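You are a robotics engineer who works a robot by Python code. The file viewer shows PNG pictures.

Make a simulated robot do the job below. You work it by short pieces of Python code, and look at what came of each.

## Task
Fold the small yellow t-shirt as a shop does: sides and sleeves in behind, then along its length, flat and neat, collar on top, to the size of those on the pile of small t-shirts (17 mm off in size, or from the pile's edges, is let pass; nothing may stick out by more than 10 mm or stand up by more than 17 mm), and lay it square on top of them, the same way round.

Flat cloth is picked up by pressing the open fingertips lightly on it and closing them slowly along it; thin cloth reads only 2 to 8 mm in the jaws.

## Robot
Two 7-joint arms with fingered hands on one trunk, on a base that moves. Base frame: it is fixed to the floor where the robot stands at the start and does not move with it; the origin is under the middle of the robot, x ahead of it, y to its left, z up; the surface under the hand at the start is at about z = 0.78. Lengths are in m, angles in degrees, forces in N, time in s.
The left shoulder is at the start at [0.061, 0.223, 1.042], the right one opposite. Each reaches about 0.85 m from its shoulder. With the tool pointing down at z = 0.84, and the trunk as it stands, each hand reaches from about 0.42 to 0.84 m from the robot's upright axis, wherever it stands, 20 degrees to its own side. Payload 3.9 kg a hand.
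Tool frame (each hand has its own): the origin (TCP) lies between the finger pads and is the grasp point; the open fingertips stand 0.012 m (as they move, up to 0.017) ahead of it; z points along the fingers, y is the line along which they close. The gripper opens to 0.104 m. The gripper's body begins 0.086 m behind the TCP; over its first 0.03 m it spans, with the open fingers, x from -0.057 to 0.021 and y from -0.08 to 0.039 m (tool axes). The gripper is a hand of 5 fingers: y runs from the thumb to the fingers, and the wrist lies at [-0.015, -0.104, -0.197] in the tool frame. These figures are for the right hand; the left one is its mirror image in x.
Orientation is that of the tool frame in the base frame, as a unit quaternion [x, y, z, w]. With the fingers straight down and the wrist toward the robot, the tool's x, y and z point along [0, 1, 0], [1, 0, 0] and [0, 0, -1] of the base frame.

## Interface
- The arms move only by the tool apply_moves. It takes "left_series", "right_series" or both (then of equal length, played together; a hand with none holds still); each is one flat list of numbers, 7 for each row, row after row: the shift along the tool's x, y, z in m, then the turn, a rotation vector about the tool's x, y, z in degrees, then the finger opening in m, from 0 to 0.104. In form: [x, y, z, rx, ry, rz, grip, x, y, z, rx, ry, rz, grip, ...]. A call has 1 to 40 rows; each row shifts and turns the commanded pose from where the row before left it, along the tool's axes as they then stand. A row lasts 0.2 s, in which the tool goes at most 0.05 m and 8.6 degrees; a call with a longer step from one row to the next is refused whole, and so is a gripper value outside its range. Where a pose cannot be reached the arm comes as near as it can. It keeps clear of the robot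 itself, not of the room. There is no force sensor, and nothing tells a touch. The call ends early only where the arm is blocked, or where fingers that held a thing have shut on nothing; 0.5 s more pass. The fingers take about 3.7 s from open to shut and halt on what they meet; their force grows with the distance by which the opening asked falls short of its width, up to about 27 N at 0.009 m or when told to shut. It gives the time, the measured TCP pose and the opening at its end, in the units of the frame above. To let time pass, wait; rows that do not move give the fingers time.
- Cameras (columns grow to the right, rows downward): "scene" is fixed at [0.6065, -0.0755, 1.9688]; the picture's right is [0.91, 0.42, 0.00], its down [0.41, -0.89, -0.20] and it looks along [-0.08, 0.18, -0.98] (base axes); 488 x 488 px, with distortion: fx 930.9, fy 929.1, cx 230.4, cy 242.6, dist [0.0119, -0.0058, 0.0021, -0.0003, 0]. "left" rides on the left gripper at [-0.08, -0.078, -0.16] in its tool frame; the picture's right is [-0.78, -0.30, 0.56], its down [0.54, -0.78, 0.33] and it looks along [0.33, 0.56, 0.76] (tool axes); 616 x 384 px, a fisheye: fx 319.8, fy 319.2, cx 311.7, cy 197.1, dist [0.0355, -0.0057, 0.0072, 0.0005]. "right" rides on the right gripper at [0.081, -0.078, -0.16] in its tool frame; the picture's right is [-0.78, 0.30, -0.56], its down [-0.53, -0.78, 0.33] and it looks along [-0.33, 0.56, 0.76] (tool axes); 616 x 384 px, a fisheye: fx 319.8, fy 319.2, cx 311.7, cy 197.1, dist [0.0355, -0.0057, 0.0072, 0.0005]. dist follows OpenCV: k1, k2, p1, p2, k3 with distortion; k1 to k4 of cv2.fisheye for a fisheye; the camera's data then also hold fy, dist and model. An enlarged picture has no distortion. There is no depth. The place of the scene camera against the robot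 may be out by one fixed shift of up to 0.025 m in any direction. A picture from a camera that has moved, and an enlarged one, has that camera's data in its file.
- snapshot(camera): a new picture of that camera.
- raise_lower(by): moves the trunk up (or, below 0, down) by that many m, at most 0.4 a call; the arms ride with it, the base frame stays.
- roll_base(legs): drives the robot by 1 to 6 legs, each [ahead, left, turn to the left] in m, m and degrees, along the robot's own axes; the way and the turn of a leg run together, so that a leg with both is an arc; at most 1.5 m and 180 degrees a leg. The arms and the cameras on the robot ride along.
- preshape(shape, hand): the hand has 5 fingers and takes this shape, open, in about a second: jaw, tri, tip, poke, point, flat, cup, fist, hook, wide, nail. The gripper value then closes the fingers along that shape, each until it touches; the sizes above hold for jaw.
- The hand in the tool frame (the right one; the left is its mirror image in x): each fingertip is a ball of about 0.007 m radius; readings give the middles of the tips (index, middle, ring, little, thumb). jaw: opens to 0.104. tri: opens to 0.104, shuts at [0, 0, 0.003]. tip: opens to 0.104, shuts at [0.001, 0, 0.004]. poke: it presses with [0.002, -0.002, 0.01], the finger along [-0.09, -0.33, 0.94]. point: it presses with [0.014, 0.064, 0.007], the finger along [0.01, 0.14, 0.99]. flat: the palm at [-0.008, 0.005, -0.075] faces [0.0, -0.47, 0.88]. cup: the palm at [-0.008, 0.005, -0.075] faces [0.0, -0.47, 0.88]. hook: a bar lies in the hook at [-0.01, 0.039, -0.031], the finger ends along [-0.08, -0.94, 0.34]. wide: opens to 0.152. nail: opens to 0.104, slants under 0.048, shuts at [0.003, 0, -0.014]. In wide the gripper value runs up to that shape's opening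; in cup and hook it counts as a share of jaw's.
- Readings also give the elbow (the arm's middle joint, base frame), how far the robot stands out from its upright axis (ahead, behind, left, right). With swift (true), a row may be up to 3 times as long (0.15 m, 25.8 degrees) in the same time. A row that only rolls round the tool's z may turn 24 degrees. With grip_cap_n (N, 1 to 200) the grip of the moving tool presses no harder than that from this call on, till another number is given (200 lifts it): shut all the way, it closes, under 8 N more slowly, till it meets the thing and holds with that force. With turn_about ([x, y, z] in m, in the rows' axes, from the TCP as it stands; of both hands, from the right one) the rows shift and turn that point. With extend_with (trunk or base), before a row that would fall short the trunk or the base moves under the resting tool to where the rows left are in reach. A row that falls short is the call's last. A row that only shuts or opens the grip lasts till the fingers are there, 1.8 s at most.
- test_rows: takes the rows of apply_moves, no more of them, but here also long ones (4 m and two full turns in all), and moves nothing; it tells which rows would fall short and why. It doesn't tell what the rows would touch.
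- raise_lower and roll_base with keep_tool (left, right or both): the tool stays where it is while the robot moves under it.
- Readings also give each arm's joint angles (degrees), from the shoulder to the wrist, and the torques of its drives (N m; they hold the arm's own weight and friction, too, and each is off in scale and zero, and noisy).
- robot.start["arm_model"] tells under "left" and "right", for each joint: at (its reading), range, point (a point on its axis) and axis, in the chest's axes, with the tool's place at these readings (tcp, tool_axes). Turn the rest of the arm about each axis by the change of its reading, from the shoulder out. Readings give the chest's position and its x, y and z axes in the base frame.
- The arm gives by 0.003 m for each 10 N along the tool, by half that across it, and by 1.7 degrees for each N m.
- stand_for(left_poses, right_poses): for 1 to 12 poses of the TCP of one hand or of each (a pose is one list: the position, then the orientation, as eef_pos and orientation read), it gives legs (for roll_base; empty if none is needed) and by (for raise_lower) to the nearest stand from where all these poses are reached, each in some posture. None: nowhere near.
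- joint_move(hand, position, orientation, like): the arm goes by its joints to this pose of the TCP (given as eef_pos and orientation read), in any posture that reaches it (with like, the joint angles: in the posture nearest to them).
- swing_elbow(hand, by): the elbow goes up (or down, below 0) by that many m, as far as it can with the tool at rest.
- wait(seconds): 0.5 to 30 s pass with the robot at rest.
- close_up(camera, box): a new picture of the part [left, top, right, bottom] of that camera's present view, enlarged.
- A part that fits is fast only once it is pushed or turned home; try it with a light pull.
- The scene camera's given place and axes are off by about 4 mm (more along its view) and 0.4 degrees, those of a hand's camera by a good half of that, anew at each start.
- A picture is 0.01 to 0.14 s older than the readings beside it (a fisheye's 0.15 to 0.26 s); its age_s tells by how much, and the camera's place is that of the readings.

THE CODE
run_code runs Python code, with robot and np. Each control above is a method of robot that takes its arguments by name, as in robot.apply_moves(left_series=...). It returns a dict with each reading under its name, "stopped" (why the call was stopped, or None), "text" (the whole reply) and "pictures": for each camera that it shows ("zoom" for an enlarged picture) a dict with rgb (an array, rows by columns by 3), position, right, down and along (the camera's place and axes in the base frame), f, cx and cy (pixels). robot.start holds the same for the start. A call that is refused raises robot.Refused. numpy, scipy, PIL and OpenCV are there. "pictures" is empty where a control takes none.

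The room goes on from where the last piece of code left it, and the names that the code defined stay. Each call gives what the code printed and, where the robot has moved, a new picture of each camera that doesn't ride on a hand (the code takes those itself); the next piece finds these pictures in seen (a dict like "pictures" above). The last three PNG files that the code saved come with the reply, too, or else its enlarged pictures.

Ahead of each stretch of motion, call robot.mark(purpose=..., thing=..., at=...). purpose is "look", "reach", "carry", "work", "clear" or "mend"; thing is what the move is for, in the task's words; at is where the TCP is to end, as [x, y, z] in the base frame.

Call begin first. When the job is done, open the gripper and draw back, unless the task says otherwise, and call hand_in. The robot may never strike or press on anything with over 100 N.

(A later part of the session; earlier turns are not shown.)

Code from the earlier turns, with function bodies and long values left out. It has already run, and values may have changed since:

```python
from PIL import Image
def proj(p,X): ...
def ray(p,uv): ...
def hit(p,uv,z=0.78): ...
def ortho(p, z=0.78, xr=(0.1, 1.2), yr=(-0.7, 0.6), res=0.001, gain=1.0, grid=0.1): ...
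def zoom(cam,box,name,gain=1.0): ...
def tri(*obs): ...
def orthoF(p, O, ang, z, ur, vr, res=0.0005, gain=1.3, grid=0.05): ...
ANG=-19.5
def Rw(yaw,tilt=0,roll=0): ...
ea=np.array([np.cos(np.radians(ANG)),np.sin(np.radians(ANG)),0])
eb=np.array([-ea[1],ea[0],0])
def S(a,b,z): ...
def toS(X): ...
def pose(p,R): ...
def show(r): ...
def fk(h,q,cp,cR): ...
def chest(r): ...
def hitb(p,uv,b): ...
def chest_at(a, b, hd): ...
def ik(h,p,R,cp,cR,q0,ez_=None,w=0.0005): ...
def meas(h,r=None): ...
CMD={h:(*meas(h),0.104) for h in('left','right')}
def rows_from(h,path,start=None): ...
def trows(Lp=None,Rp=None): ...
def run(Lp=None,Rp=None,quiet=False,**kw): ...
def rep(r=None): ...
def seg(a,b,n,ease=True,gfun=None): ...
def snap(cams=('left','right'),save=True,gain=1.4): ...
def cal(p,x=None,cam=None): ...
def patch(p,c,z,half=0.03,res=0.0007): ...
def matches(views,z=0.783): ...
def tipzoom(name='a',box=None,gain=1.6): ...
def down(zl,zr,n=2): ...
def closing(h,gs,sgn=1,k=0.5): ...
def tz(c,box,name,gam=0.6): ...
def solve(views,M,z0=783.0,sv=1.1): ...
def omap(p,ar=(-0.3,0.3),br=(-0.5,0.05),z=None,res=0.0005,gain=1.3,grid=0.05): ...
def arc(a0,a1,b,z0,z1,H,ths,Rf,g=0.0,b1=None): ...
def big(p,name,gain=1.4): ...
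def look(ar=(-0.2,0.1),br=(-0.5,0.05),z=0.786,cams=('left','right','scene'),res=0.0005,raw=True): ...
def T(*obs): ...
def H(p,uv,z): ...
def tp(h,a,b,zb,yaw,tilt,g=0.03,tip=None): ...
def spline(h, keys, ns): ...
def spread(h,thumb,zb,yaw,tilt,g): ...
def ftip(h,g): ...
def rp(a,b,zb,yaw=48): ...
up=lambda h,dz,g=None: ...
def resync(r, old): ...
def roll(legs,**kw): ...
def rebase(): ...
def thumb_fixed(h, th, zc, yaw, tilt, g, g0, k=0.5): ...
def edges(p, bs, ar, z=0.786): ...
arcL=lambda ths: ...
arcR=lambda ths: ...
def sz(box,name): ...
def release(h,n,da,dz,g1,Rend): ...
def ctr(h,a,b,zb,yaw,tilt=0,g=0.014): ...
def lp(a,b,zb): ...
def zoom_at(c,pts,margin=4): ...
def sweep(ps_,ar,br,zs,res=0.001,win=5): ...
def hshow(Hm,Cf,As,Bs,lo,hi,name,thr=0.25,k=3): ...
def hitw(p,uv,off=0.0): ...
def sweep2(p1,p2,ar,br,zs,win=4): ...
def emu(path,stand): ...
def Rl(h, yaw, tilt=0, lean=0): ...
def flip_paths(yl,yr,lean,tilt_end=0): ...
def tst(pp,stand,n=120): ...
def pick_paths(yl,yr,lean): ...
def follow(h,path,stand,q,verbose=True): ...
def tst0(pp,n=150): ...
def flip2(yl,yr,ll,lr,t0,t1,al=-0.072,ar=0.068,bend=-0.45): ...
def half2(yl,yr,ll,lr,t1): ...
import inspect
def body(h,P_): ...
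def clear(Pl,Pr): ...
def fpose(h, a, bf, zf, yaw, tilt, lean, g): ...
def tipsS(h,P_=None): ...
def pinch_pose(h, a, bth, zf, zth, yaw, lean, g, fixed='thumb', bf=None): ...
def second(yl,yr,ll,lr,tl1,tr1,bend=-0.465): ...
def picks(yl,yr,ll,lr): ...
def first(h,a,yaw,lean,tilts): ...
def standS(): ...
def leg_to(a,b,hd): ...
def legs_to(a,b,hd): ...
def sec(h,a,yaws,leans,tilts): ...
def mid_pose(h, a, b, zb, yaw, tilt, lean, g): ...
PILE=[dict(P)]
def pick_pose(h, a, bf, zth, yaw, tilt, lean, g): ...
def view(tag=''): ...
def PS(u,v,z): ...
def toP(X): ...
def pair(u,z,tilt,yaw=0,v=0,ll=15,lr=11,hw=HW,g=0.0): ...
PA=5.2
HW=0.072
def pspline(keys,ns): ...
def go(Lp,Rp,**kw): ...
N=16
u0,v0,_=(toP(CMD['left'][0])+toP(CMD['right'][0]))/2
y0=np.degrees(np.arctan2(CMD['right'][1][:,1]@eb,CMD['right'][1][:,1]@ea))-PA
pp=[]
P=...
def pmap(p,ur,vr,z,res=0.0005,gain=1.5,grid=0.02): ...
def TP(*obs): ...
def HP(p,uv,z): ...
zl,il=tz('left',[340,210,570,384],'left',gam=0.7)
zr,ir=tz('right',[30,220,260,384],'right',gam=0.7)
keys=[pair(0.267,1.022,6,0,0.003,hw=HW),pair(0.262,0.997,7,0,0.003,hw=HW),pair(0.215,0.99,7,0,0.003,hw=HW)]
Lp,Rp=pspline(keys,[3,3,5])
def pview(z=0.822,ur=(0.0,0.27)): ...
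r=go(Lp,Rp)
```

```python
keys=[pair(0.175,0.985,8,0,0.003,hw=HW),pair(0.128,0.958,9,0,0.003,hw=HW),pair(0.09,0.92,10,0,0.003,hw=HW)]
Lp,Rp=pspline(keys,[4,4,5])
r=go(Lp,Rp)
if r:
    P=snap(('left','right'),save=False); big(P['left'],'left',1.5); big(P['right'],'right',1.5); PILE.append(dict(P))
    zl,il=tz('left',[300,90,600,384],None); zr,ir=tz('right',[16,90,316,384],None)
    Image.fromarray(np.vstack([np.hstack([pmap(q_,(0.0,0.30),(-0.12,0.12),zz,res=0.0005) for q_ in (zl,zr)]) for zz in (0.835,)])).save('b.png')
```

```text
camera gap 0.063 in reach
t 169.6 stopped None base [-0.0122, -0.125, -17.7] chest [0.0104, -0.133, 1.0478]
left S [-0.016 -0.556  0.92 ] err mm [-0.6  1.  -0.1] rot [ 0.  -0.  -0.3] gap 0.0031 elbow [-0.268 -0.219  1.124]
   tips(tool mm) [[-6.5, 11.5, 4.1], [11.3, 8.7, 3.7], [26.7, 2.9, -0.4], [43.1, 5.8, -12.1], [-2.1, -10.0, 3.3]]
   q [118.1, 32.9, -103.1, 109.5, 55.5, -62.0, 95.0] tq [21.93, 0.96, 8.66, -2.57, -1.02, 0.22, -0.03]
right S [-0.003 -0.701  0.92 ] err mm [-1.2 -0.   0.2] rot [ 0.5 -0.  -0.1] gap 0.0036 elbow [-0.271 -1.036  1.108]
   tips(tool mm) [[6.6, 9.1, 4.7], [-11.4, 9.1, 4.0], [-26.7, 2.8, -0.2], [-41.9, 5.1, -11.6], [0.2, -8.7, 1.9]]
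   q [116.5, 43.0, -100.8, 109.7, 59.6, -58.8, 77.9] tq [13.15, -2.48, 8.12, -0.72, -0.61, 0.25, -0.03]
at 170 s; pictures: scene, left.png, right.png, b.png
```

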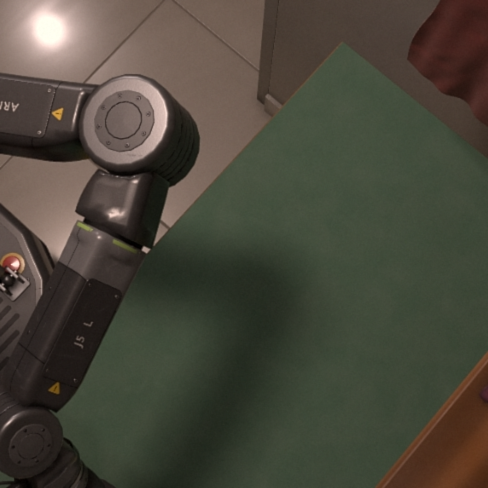

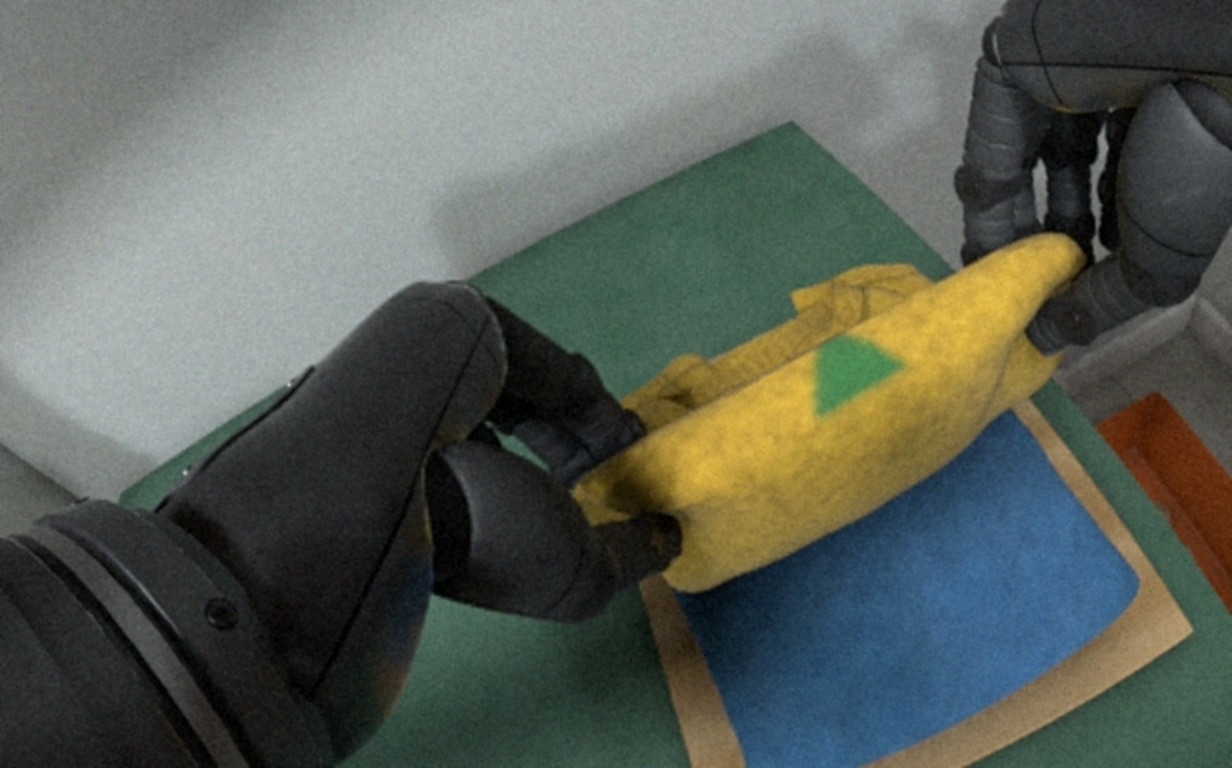

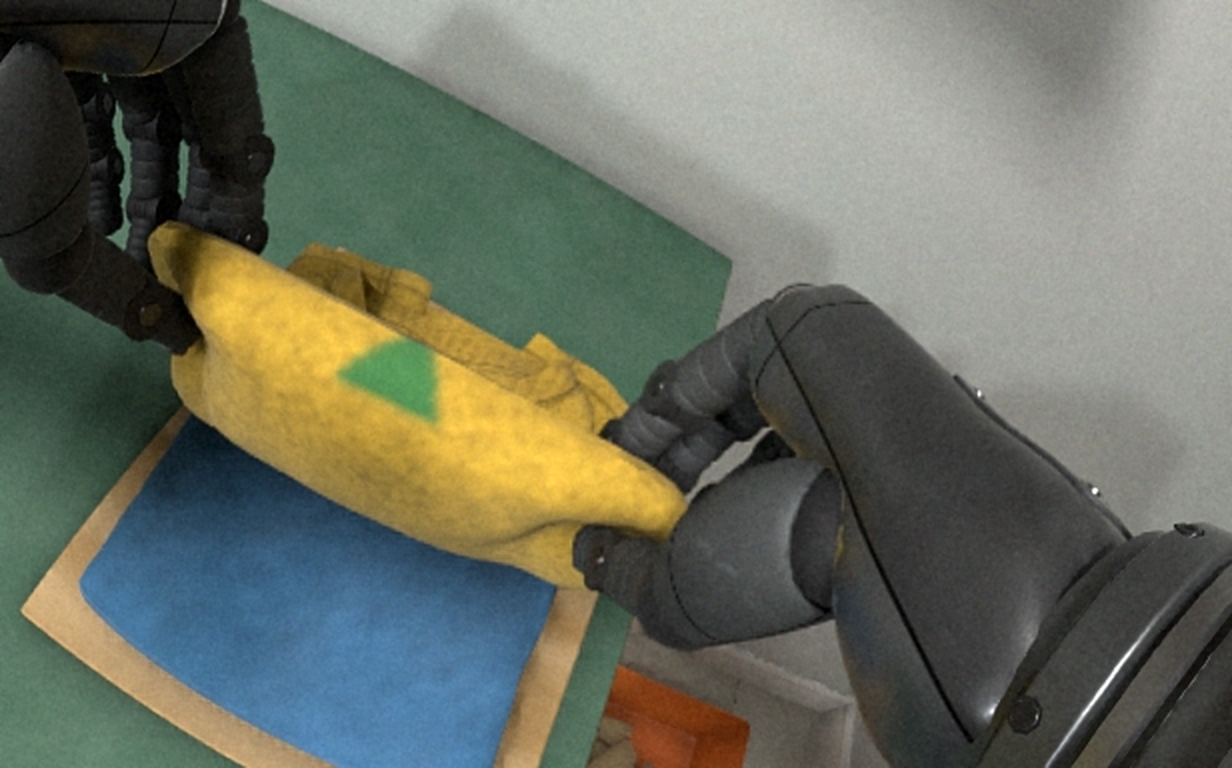

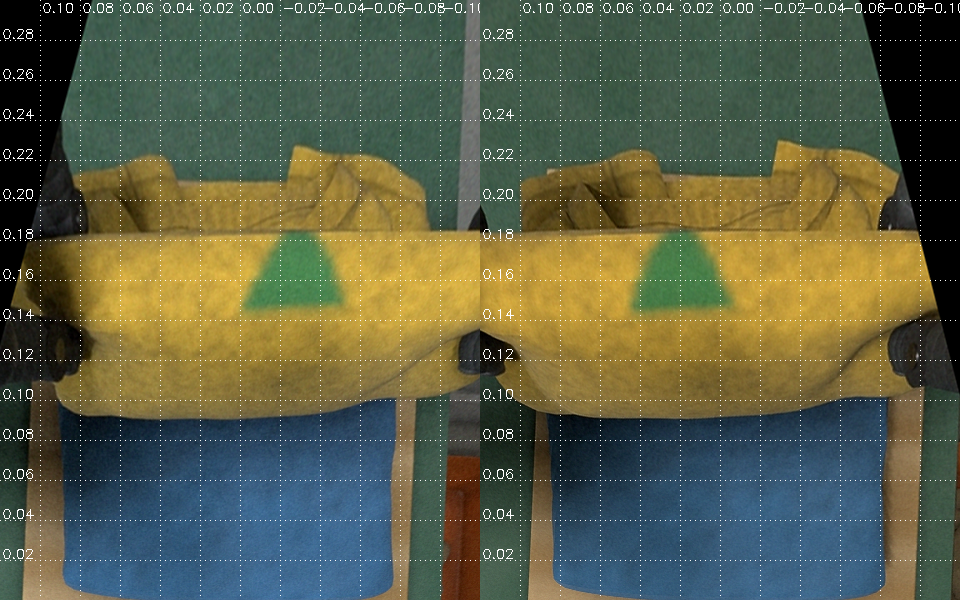

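```python
zl,il=tz('left',[305,105,475,235],'left',gam=0.7); zr,ir=tz('right',[140,105,320,235],'right',gam=0.7)
Image.fromarray(np.vstack([np.hstack([pmap(q_,(0.17,0.26),(-0.12,0.12),zz,res=0.0004,gain=1.7) for q_ in (zl,zr)]) for zz in (0.825,0.835,0.845)])).save('b.png')
print('tip R',TP((P['left'],(791/2,292/2)),(P['right'],(538/2,333/2))))
```

```text
tip R (array([ 0.234, -0.029,  0.829]), [0.0006, 0.0006])
at 170 s; pictures: left.png, right.png, b.png
```

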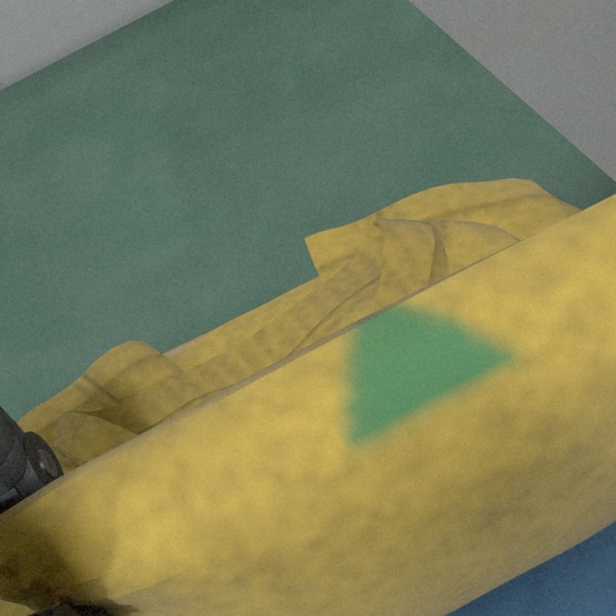

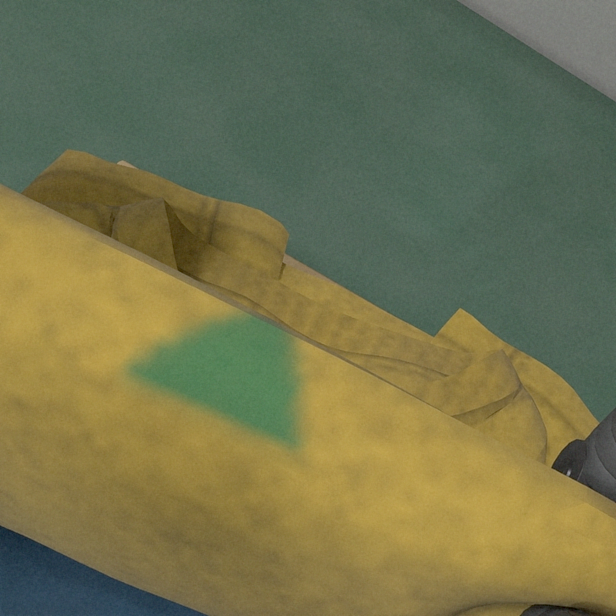

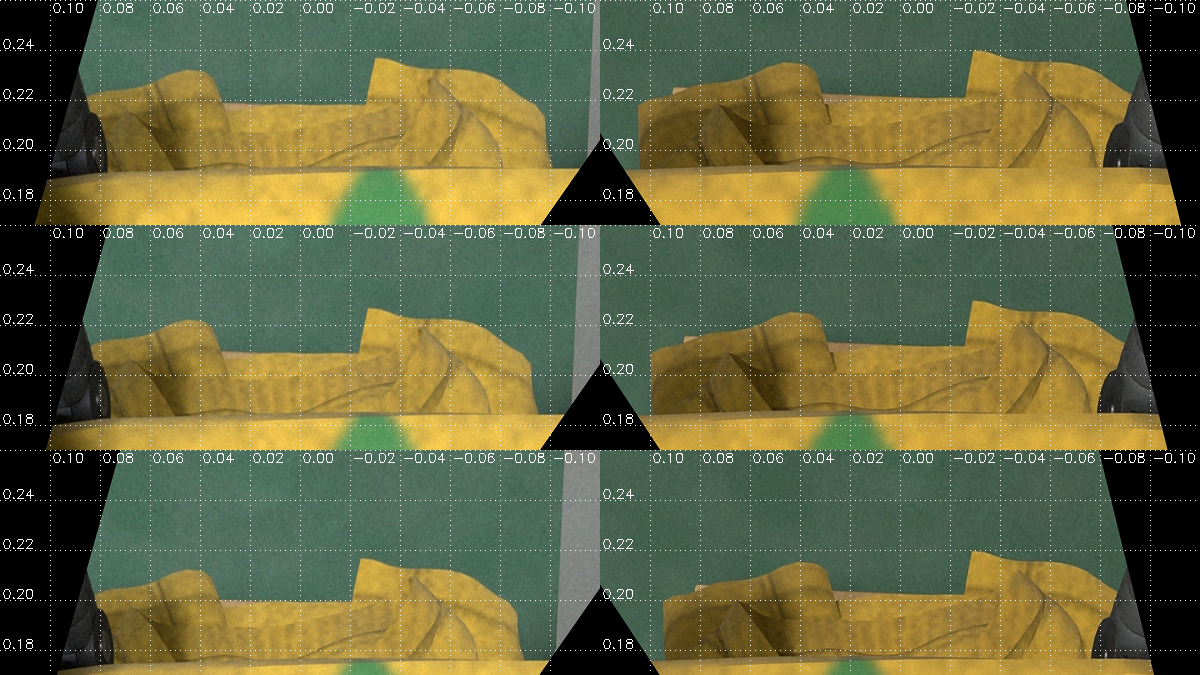

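```python
keys=[pair(0.05,0.885,17,0,0.003,hw=HW),pair(0.016,0.857,25,0,0.003,hw=HW)]
Lp,Rp=pspline(keys,[5,6])
def lookP(z=0.84,ur=(-0.06,0.27),raw=True):
    P=snap(('left','right'),save=False); PILE.append(dict(P))
    if raw: big(P['left'],'left',1.5); big(P['right'],'right',1.5)
    pts=[PS(ur[0]+0.04,0.1,z),PS(ur[0]+0.04,-0.1,z),PS(0.24,0.1,z),PS(0.24,-0.1,z)]
    zz=[zoom_at(c,pts) for c in('left','right')]
    Image.fromarray(np.hstack([pmap(q_,ur,(-0.12,0.12),z,res=0.0004) for q_ in zz])).save('b.png'); return P,zz
r=go(Lp,Rp)
if r: P,V=lookP(0.835)
```

```text
camera gap 0.063 in reach
t 172.8 stopped None base [-0.0121, -0.125, -17.7] chest [0.0099, -0.133, 1.0473]
left S [-0.089 -0.563  0.858] err mm [-0.4  0.6  0.5] rot [-0.  -0.1 -0.1] gap 0.0028 elbow [-0.259 -0.216  1.069]
   tips(tool mm) [[-6.5, 11.5, 4.1], [11.3, 10.1, 4.0], [26.7, 2.9, -0.4], [43.1, 5.8, -12.1], [-2.1, -10.0, 3.3]]
   q [107.4, 33.2, -110.0, 131.1, 18.3, -79.3, 118.0] tq [18.72, 0.87, 7.01, 0.13, -1.09, -0.37, 0.0]
right S [-0.077 -0.708  0.858] err mm [-1.5 -0.5  1.2] rot [ 0.2  0.3 -0.1] gap 0.0036 elbow [-0.293 -1.071  1.046]
   tips(tool mm) [[6.6, 9.1, 4.7], [-11.4, 9.1, 4.0], [-26.7, 2.8, -0.2], [-41.9, 5.1, -11.6], [0.2, -8.7, 1.9]]
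   q [103.0, 51.2, -104.8, 134.0, 17.6, -67.3, 101.6] tq [10.47, -1.35, 7.09, 1.29, -0.69, -0.14, -0.03]
at 175 s; pictures: scene, left.png, right.png, b.png
```

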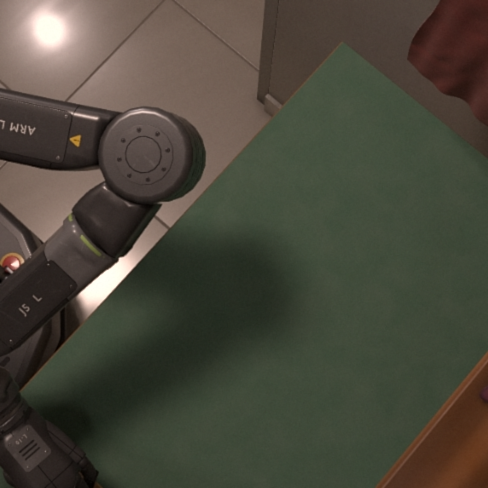

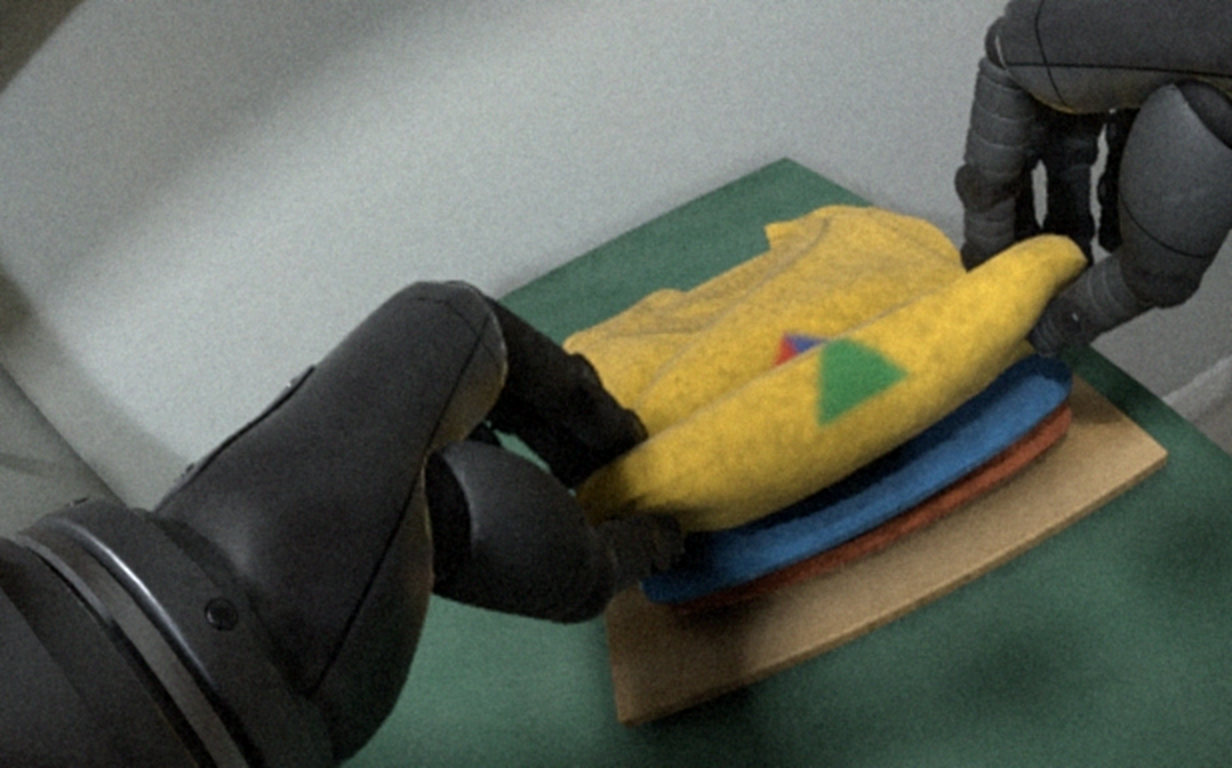

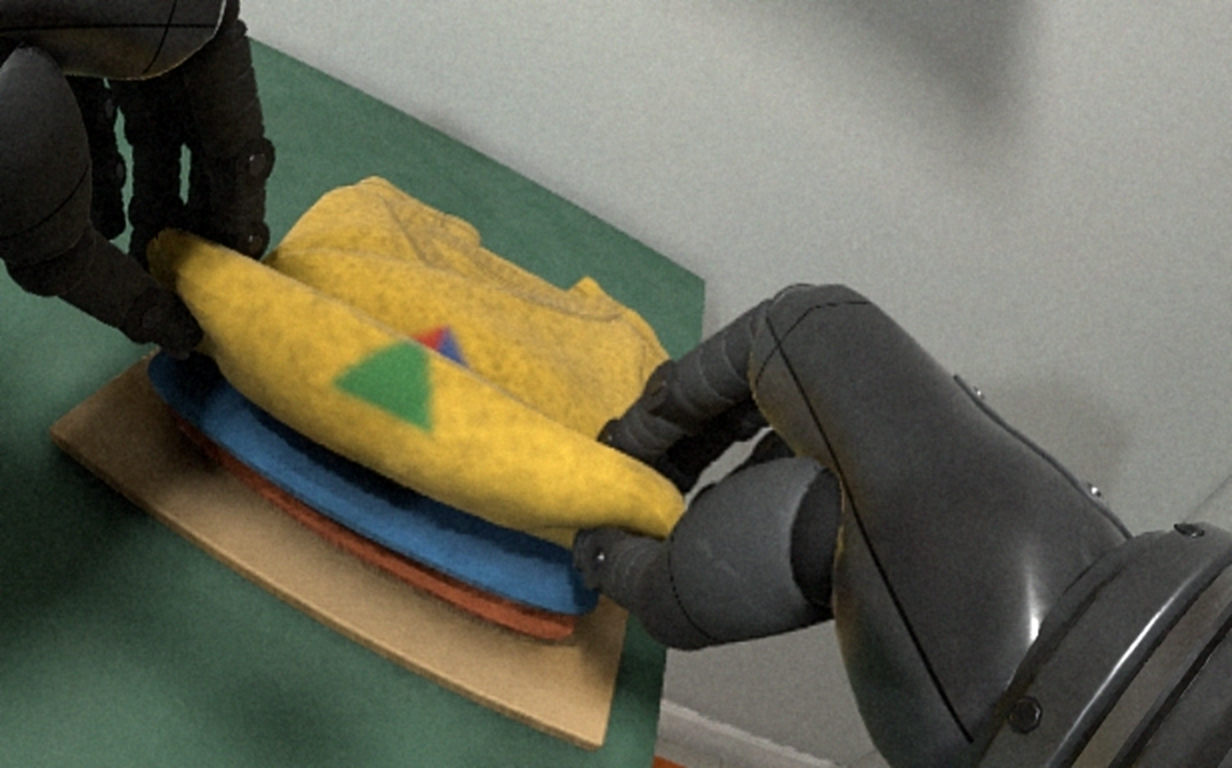

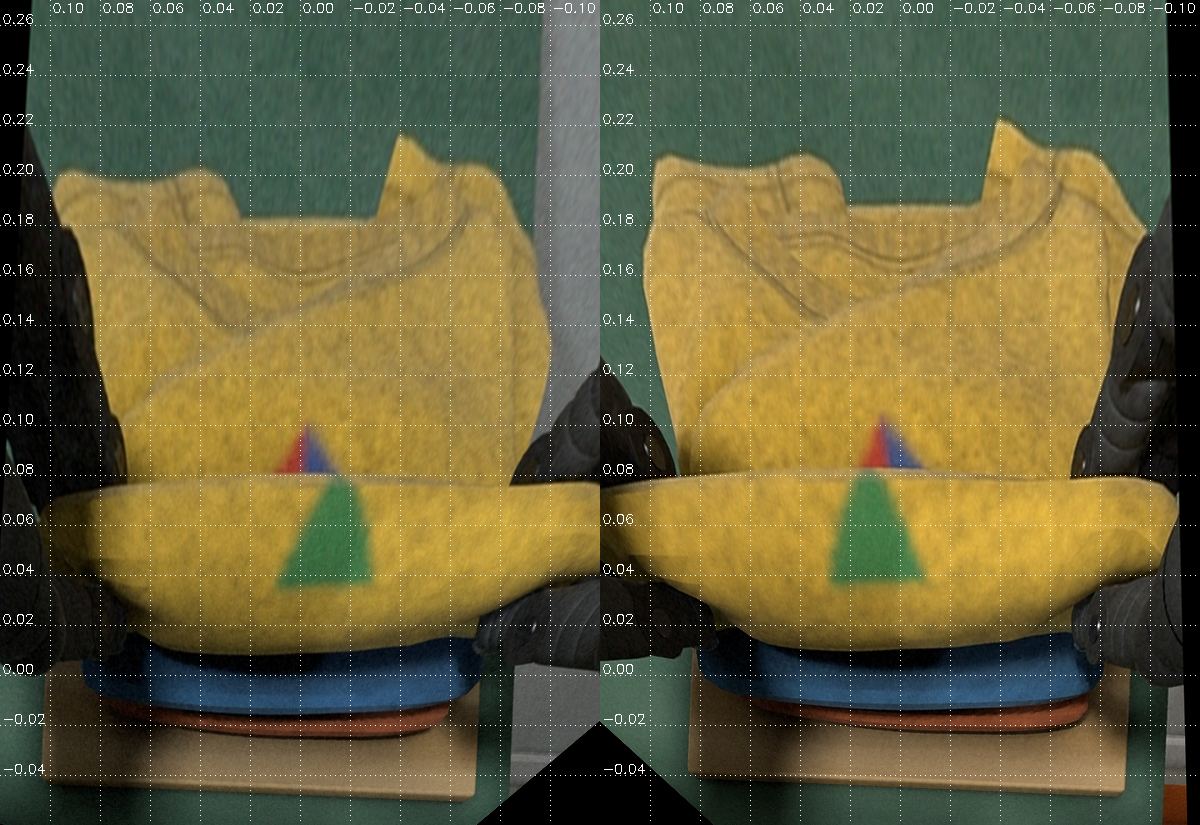

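```python
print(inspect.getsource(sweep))
print('flap R',TP((P['left'],(765/2,226/2)),(P['right'],(585/2,277/2))))
print('print tip',TP((P['left'],(785/2,332/2)),(P['right'],(446/2,326/2))))
print('board',TP((P['left'],(1167/2,453/2)),(P['right'],(603/2,744/2))),TP((P['left'],(619/2,718/2)),(P['right'],(51/2,431/2))))
zl,il=tz('left',[270,85,500,235],'left',gam=0.8); zr,ir=tz('right',[125,75,345,225],'right',gam=0.8)
Image.fromarray(np.vstack([np.hstack([pmap(q_,(0.14,0.24),(-0.12,0.12),zz,res=0.0004,gain=1.5) for q_ in (zl,zr)]) for zz in (0.83,0.84,0.85)])).save('b.png')
```

```text
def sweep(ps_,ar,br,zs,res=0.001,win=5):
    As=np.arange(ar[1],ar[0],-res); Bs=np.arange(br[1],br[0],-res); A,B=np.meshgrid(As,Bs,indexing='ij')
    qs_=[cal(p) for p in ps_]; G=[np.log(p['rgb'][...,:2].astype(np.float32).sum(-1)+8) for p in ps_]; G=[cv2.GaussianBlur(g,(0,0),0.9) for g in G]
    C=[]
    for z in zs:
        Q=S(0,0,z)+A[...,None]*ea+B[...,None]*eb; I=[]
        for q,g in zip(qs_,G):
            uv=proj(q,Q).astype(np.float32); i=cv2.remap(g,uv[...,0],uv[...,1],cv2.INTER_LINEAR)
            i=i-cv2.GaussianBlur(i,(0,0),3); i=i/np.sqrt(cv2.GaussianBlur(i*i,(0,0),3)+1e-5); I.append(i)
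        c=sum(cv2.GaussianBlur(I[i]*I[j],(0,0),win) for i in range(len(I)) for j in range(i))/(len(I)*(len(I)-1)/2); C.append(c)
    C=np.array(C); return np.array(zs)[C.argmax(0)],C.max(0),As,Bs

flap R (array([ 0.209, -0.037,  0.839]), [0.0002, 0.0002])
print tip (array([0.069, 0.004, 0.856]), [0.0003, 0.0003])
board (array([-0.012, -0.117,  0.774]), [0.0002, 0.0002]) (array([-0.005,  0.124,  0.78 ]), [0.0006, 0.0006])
at 179 s; pictures: left.png, right.png, b.png
```

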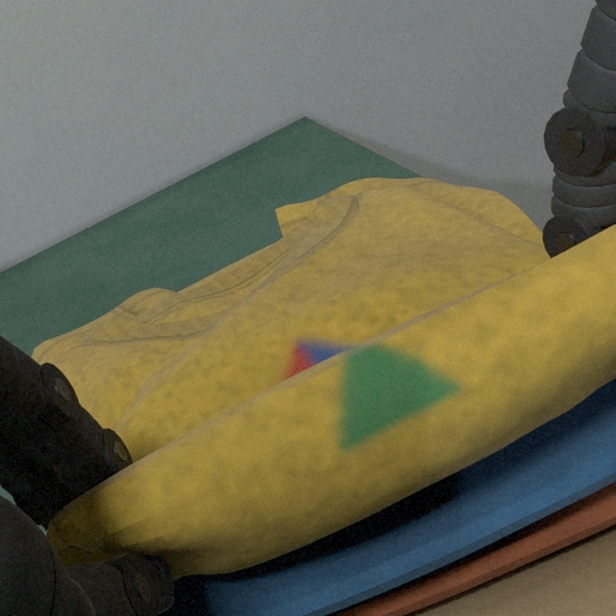

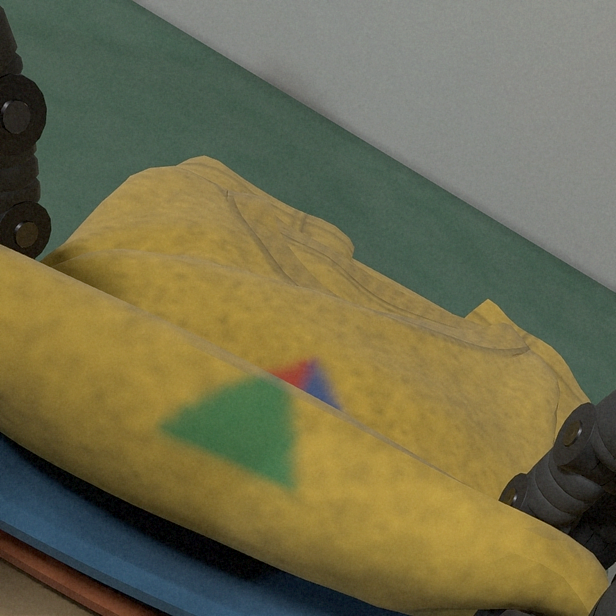

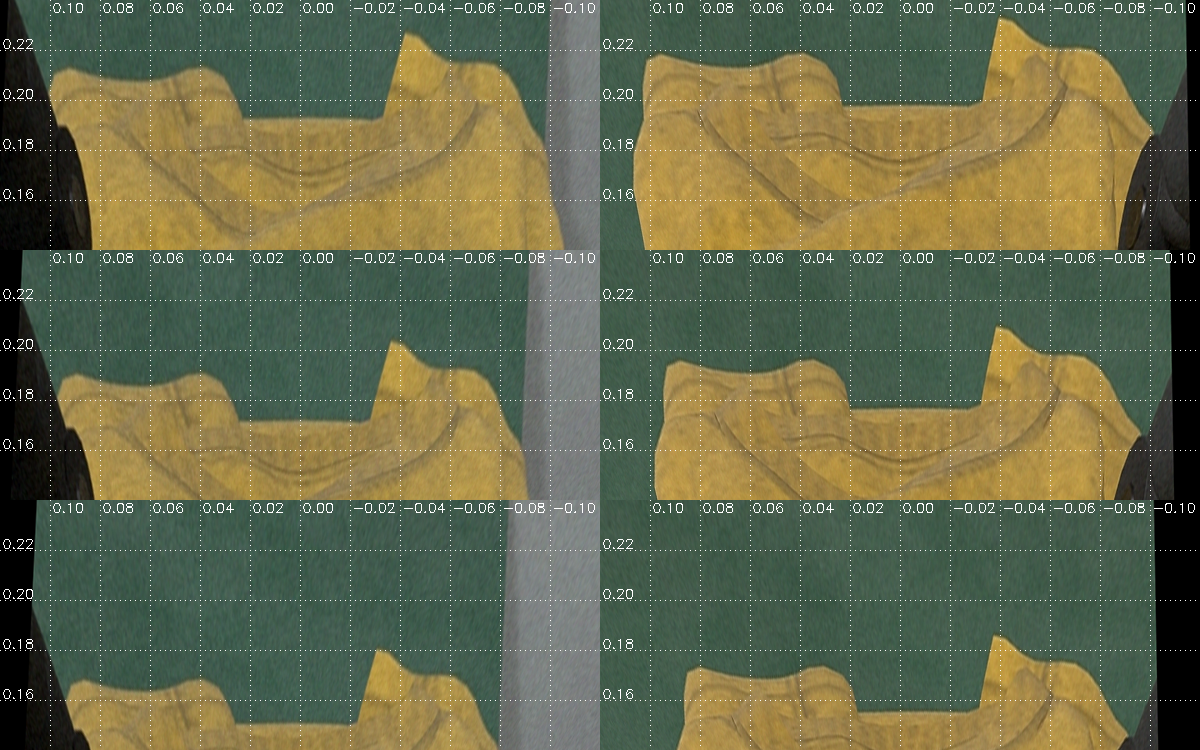

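```python
def fingers_at(h,u,v,z,tilt,yaw,lean,g):
    # pose by the centre between index and middle tips (told z of the centre)
    R=Rl(h,PA+yaw,tilt,lean); return (PS(u,v,z-0.0012)-R@ftip(h,g),R,g)
f0={h:toP(meas(h)[0]+meas(h)[1]@np.array([0.002 if h=='left' else -0.002,0.0105,0.004])) for h in CMD}; print(f0)
Lp=[];Rp=[]
for g,t,du,dz in((0.012,25,-0.001,0),(0.0175,24,-0.002,-0.001),(0.023,22,-0.003,-0.001),(0.0285,20,-0.004,-0.001),(0.034,18,-0.005,-0.001),(0.0395,16,-0.006,0),(0.045,14,-0.007,0.001)):
    Lp.append(fingers_at('left',f0['left'][0]+du,f0['left'][1],f0['left'][2]+dz,t,-2,15,g)); Rp.append(fingers_at('right',f0['right'][0]+du,f0['right'][1],f0['right'][2]+dz,t,0,11,g))
def tipsP(h,P_=None):
    t=tipsS(h,P_); return toP(np.array([S(*x) for x in t])).round(4)
print(tipsP('left',Lp[0])[[0,1,4]],tipsP('left',Lp[-1])[[0,1,4]])
robot.mark(purpose='clear',thing='yellow t-shirt: let go of the fold on the pile',at=[float(x) for x in Lp[-1][0]])
r=go(Lp,Rp,grip_cap_n=200)
if r: P,V=lookP(0.84)
```

```text
{'left': array([0.027, 0.076, 0.858]), 'right': array([ 0.026, -0.071,  0.859])}
[[0.024 0.069 0.853]
 [0.027 0.085 0.849]
 [0.001 0.075 0.841]] [[ 0.019  0.069  0.854]
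 [ 0.021  0.085  0.85 ]
 [-0.038  0.076  0.839]]
camera gap 0.064 in reach
t 181.1 stopped None base [-0.0122, -0.125, -17.7] chest [0.0099, -0.1329, 1.047]
left S [-0.115 -0.564  0.856] err mm [-0.2  1.2  0.8] rot [-0.2 -0.1 -0.2] gap 0.0428 elbow [-0.262 -0.212  1.085]
   tips(tool mm) [[-6.0, 28.7, 4.2], [11.1, 29.0, 4.3], [26.5, 30.4, -0.9], [42.4, 31.1, -11.8], [1.2, -30.1, 3.1]]
   q [110.6, 34.1, -106.7, 131.9, 34.2, -76.3, 115.5] tq [19.94, -0.75, 7.59, -0.91, -1.04, -0.09, -0.01]
right S [-0.105 -0.71   0.856] err mm [-2.  -0.5  0.7] rot [ 0.2  0.1 -0.2] gap 0.042 elbow [-0.294 -1.071  1.065]
   tips(tool mm) [[5.7, 29.4, 4.2], [-10.9, 29.9, 3.8], [-26.5, 29.3, 0.1], [-41.5, 32.0, -12.1], [-1.0, -29.6, 2.8]]
   q [108.1, 51.3, -103.9, 134.8, 35.4, -67.5, 97.3] tq [10.74, -2.45, 7.37, 0.52, -0.8, 0.05, 0.04]
at 181 s; pictures: scene, left.png, right.png, b.png
```

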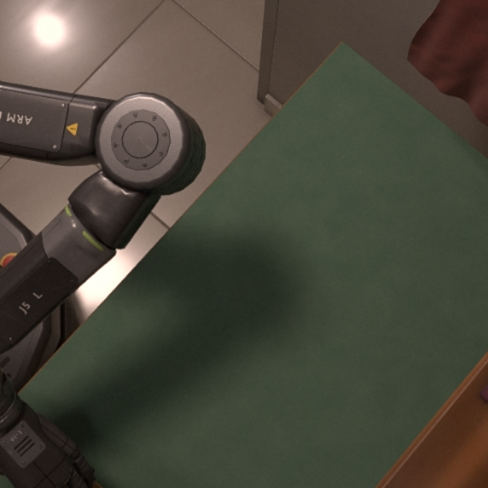

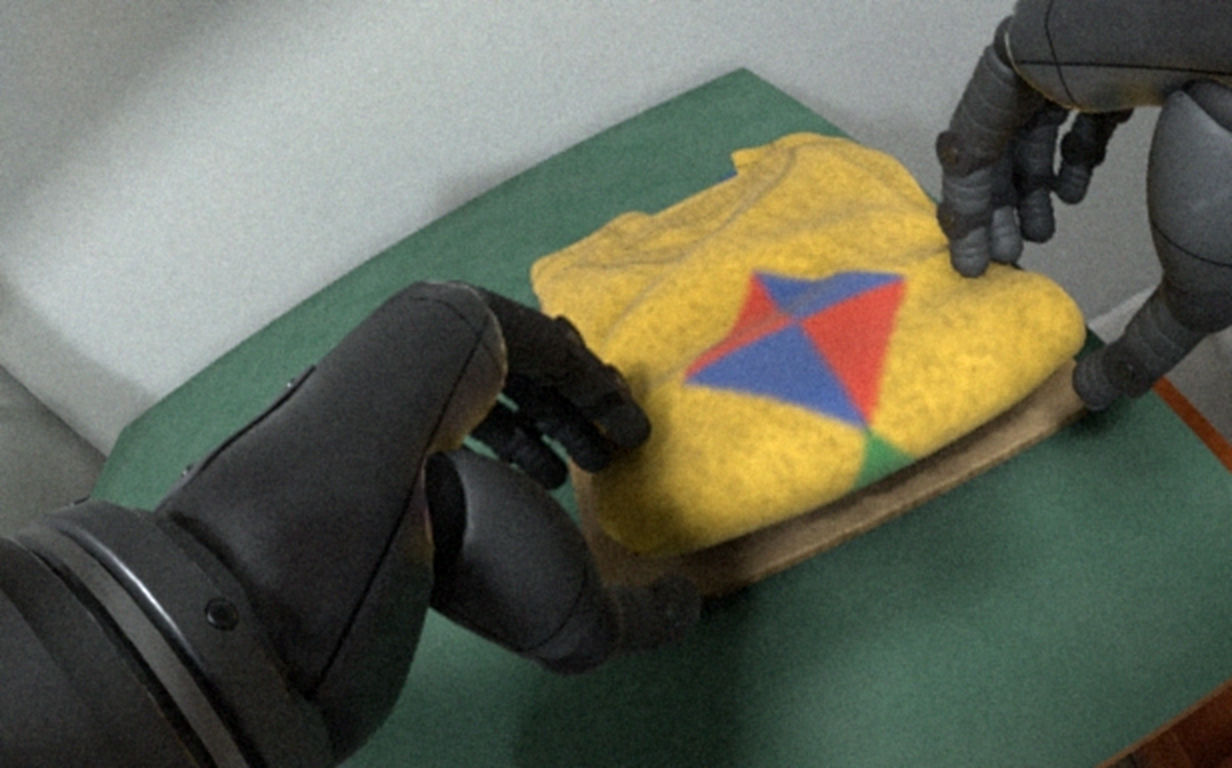

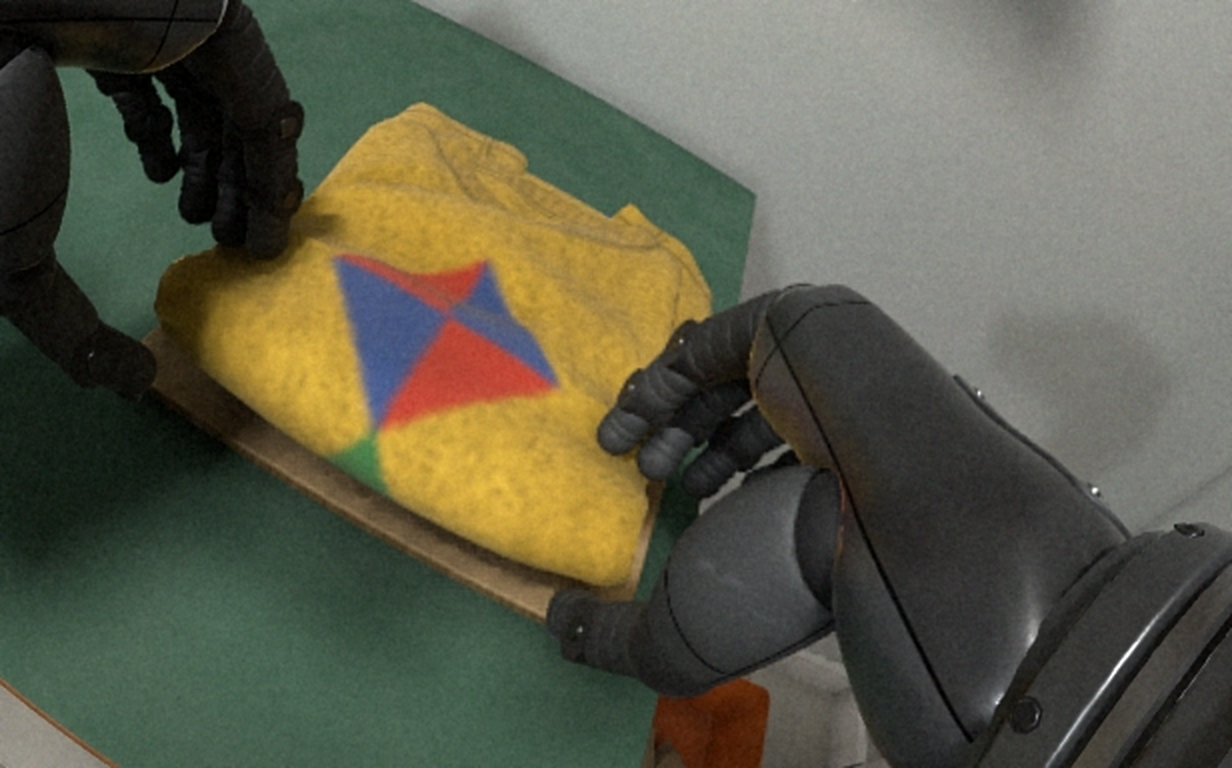

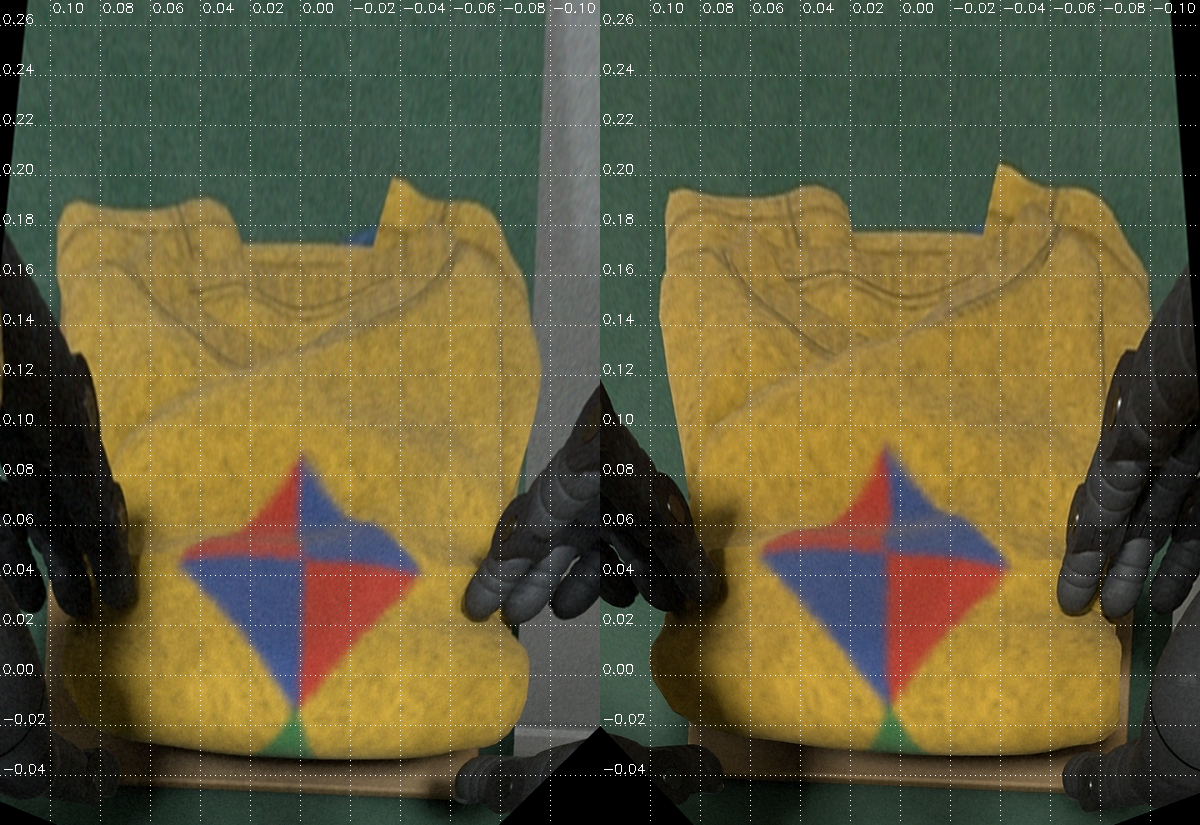

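```python
pl=PILE[2]['left']; pr=PILE[2]['right']
print('room corner',H(pl,(1207/2,357/2),0.08),H(pr,(812/2,745/2),0.08),T((pl,(1207/2,357/2)),(pr,(812/2,745/2))))
def pc(h,u,v,zb,yaw,tilt=0,g=0.014,lean=0):
    # nearly shut hand, tips' centre over (u,v), tip bottoms at told height zb; yaw>0 = toe-in
    s=1 if h=='right' else -1; R=Rl(h,PA+s*yaw,tilt,lean)
    return (PS(u,v,zb+0.007-0.0012)-R@np.array([-0.002*s,0,0.004]),R,g)
for yaw,tilt in((35,0),(30,5),(40,0)):
    kl=[pc('left',0.02,0.075,0.885,12,8,0.04,12),pc('left',0.11,0.066,0.895,yaw,tilt)]; kr=[pc('right',0.02,-0.07,0.885,10,8,0.04,9),pc('right',0.11,-0.058,0.895,yaw,tilt)]
    Lp=spline('left',kl,[4,7]); Rp=spline('right',kr,[4,7])
    ex=([pc('left',0.14,0.066,0.84,yaw,tilt),pc('left',0.19,0.066,0.84,yaw,tilt)],[pc('right',0.14,-0.058,0.84,yaw,tilt),pc('right',0.19,-0.058,0.84,yaw,tilt)])
    print(yaw,[clear(a_,b_)[2] for a_,b_ in zip(Lp,Rp)],clear(Lp[-1],Rp[-1]),tst0({'left':Lp+ex[0],'right':Rp+ex[1]}))
```

```text
room corner [[ 0.453 -1.543  0.08 ]] [[ 0.464 -1.55   0.08 ]] (array([ 0.486, -1.61 ,  0.003]), [0.0052, 0.0052])
35 [np.float64(0.07), np.float64(0.075), np.float64(0.08), np.float64(0.083), np.float64(0.084), np.float64(0.084), np.float64(0.084), np.float64(0.083), np.float64(0.082), np.float64(0.08), np.float64(0.078)] (np.float64(0.03), (0, 0), np.float64(0.078)) ['every row is in reach']
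30 [np.float64(0.07), np.float64(0.075), np.float64(0.08), np.float64(0.083), np.float64(0.083), np.float64(0.082), np.float64(0.081), np.float64(0.079), np.float64(0.077), np.float64(0.075), np.float64(0.073)] (np.float64(0.025), (0, 0), np.float64(0.073)) ['every row is in reach']
40 [np.float64(0.07), np.float64(0.075), np.float64(0.08), np.float64(0.083), np.float64(0.087), np.float64(0.09), np.float64(0.092), np.float64(0.094), np.float64(0.096), np.float64(0.097), np.float64(0.098)] (np.float64(0.049), (6, 6), np.float64(0.098)) ['every row is in reach']
at 181 s; pictures: scene
```

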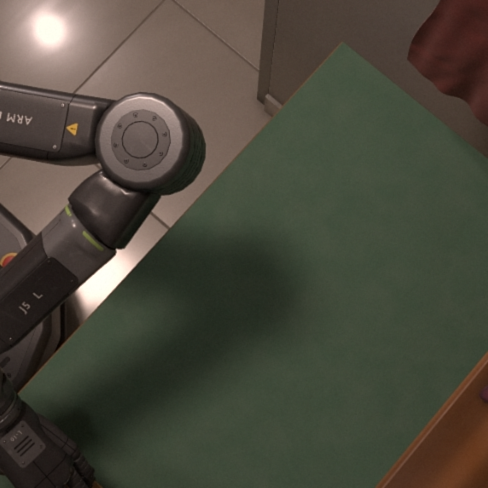

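```python
kl=[pc('left',-0.005,0.076,0.882,10,10,0.04,13),pc('left',0.125,0.066,0.895,35,0)]; kr=[pc('right',-0.005,-0.07,0.882,8,10,0.04,10),pc('right',0.125,-0.058,0.895,35,0)]
Lp=spline('left',kl,[3,8]); Rp=spline('right',kr,[3,8])
print([tipsP('left',q_)[4].tolist() for q_ in Lp[:6]])
robot.mark(purpose='reach',thing='shoulders of the yellow t-shirt, to draw the top half over the hem',at=[float(x) for x in Lp[-1][0]])
r=go(Lp,Rp)
if r: P,V=lookP(0.84)
```

```text
[[-0.0357, 0.0775, 0.8561], [-0.0343, 0.0783, 0.8705], [-0.0324, 0.0792, 0.8788], [-0.0154, 0.0771, 0.8843], [-0.0069, 0.0771, 0.8871], [0.0053, 0.0769, 0.8895]]
camera gap 0.071 in reach
t 184.0 stopped None base [-0.0121, -0.125, -17.7] chest [0.0112, -0.1332, 1.0477]
left S [ 0.019 -0.564  0.905] err mm [-0.6  1.2  0.1] rot [ 0.1 -0.1 -0. ] gap 0.0137 elbow [-0.249 -0.256  1.127]
   tips(tool mm) [[-6.6, 14.1, 4.5], [10.8, 14.3, 3.2], [26.6, 15.1, 0.6], [43.3, 16.9, -11.6], [0.1, -15.3, 3.2]]
   q [117.6, 25.4, -104.0, 86.8, 85.9, -52.7, 34.6] tq [25.5, 0.42, 8.58, -2.79, -0.43, 0.78, 0.08]
right S [ 0.029 -0.685  0.906] err mm [-2.  -0.1  1.2] rot [ 0.2  0.1 -0.2] gap 0.0146 elbow [-0.242 -0.994  1.11 ]
   tips(tool mm) [[6.3, 14.1, 4.8], [-11.0, 13.6, 4.0], [-26.5, 15.4, 0.3], [-43.1, 16.9, -11.5], [-0.4, -14.4, 3.0]]
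   q [115.1, 34.1, -100.7, 86.5, 92.8, -52.6, 15.9] tq [15.72, -1.82, 7.98, -0.26, -0.13, 0.76, 0.08]
at 184 s; pictures: scene, left.png, right.png, b.png
```

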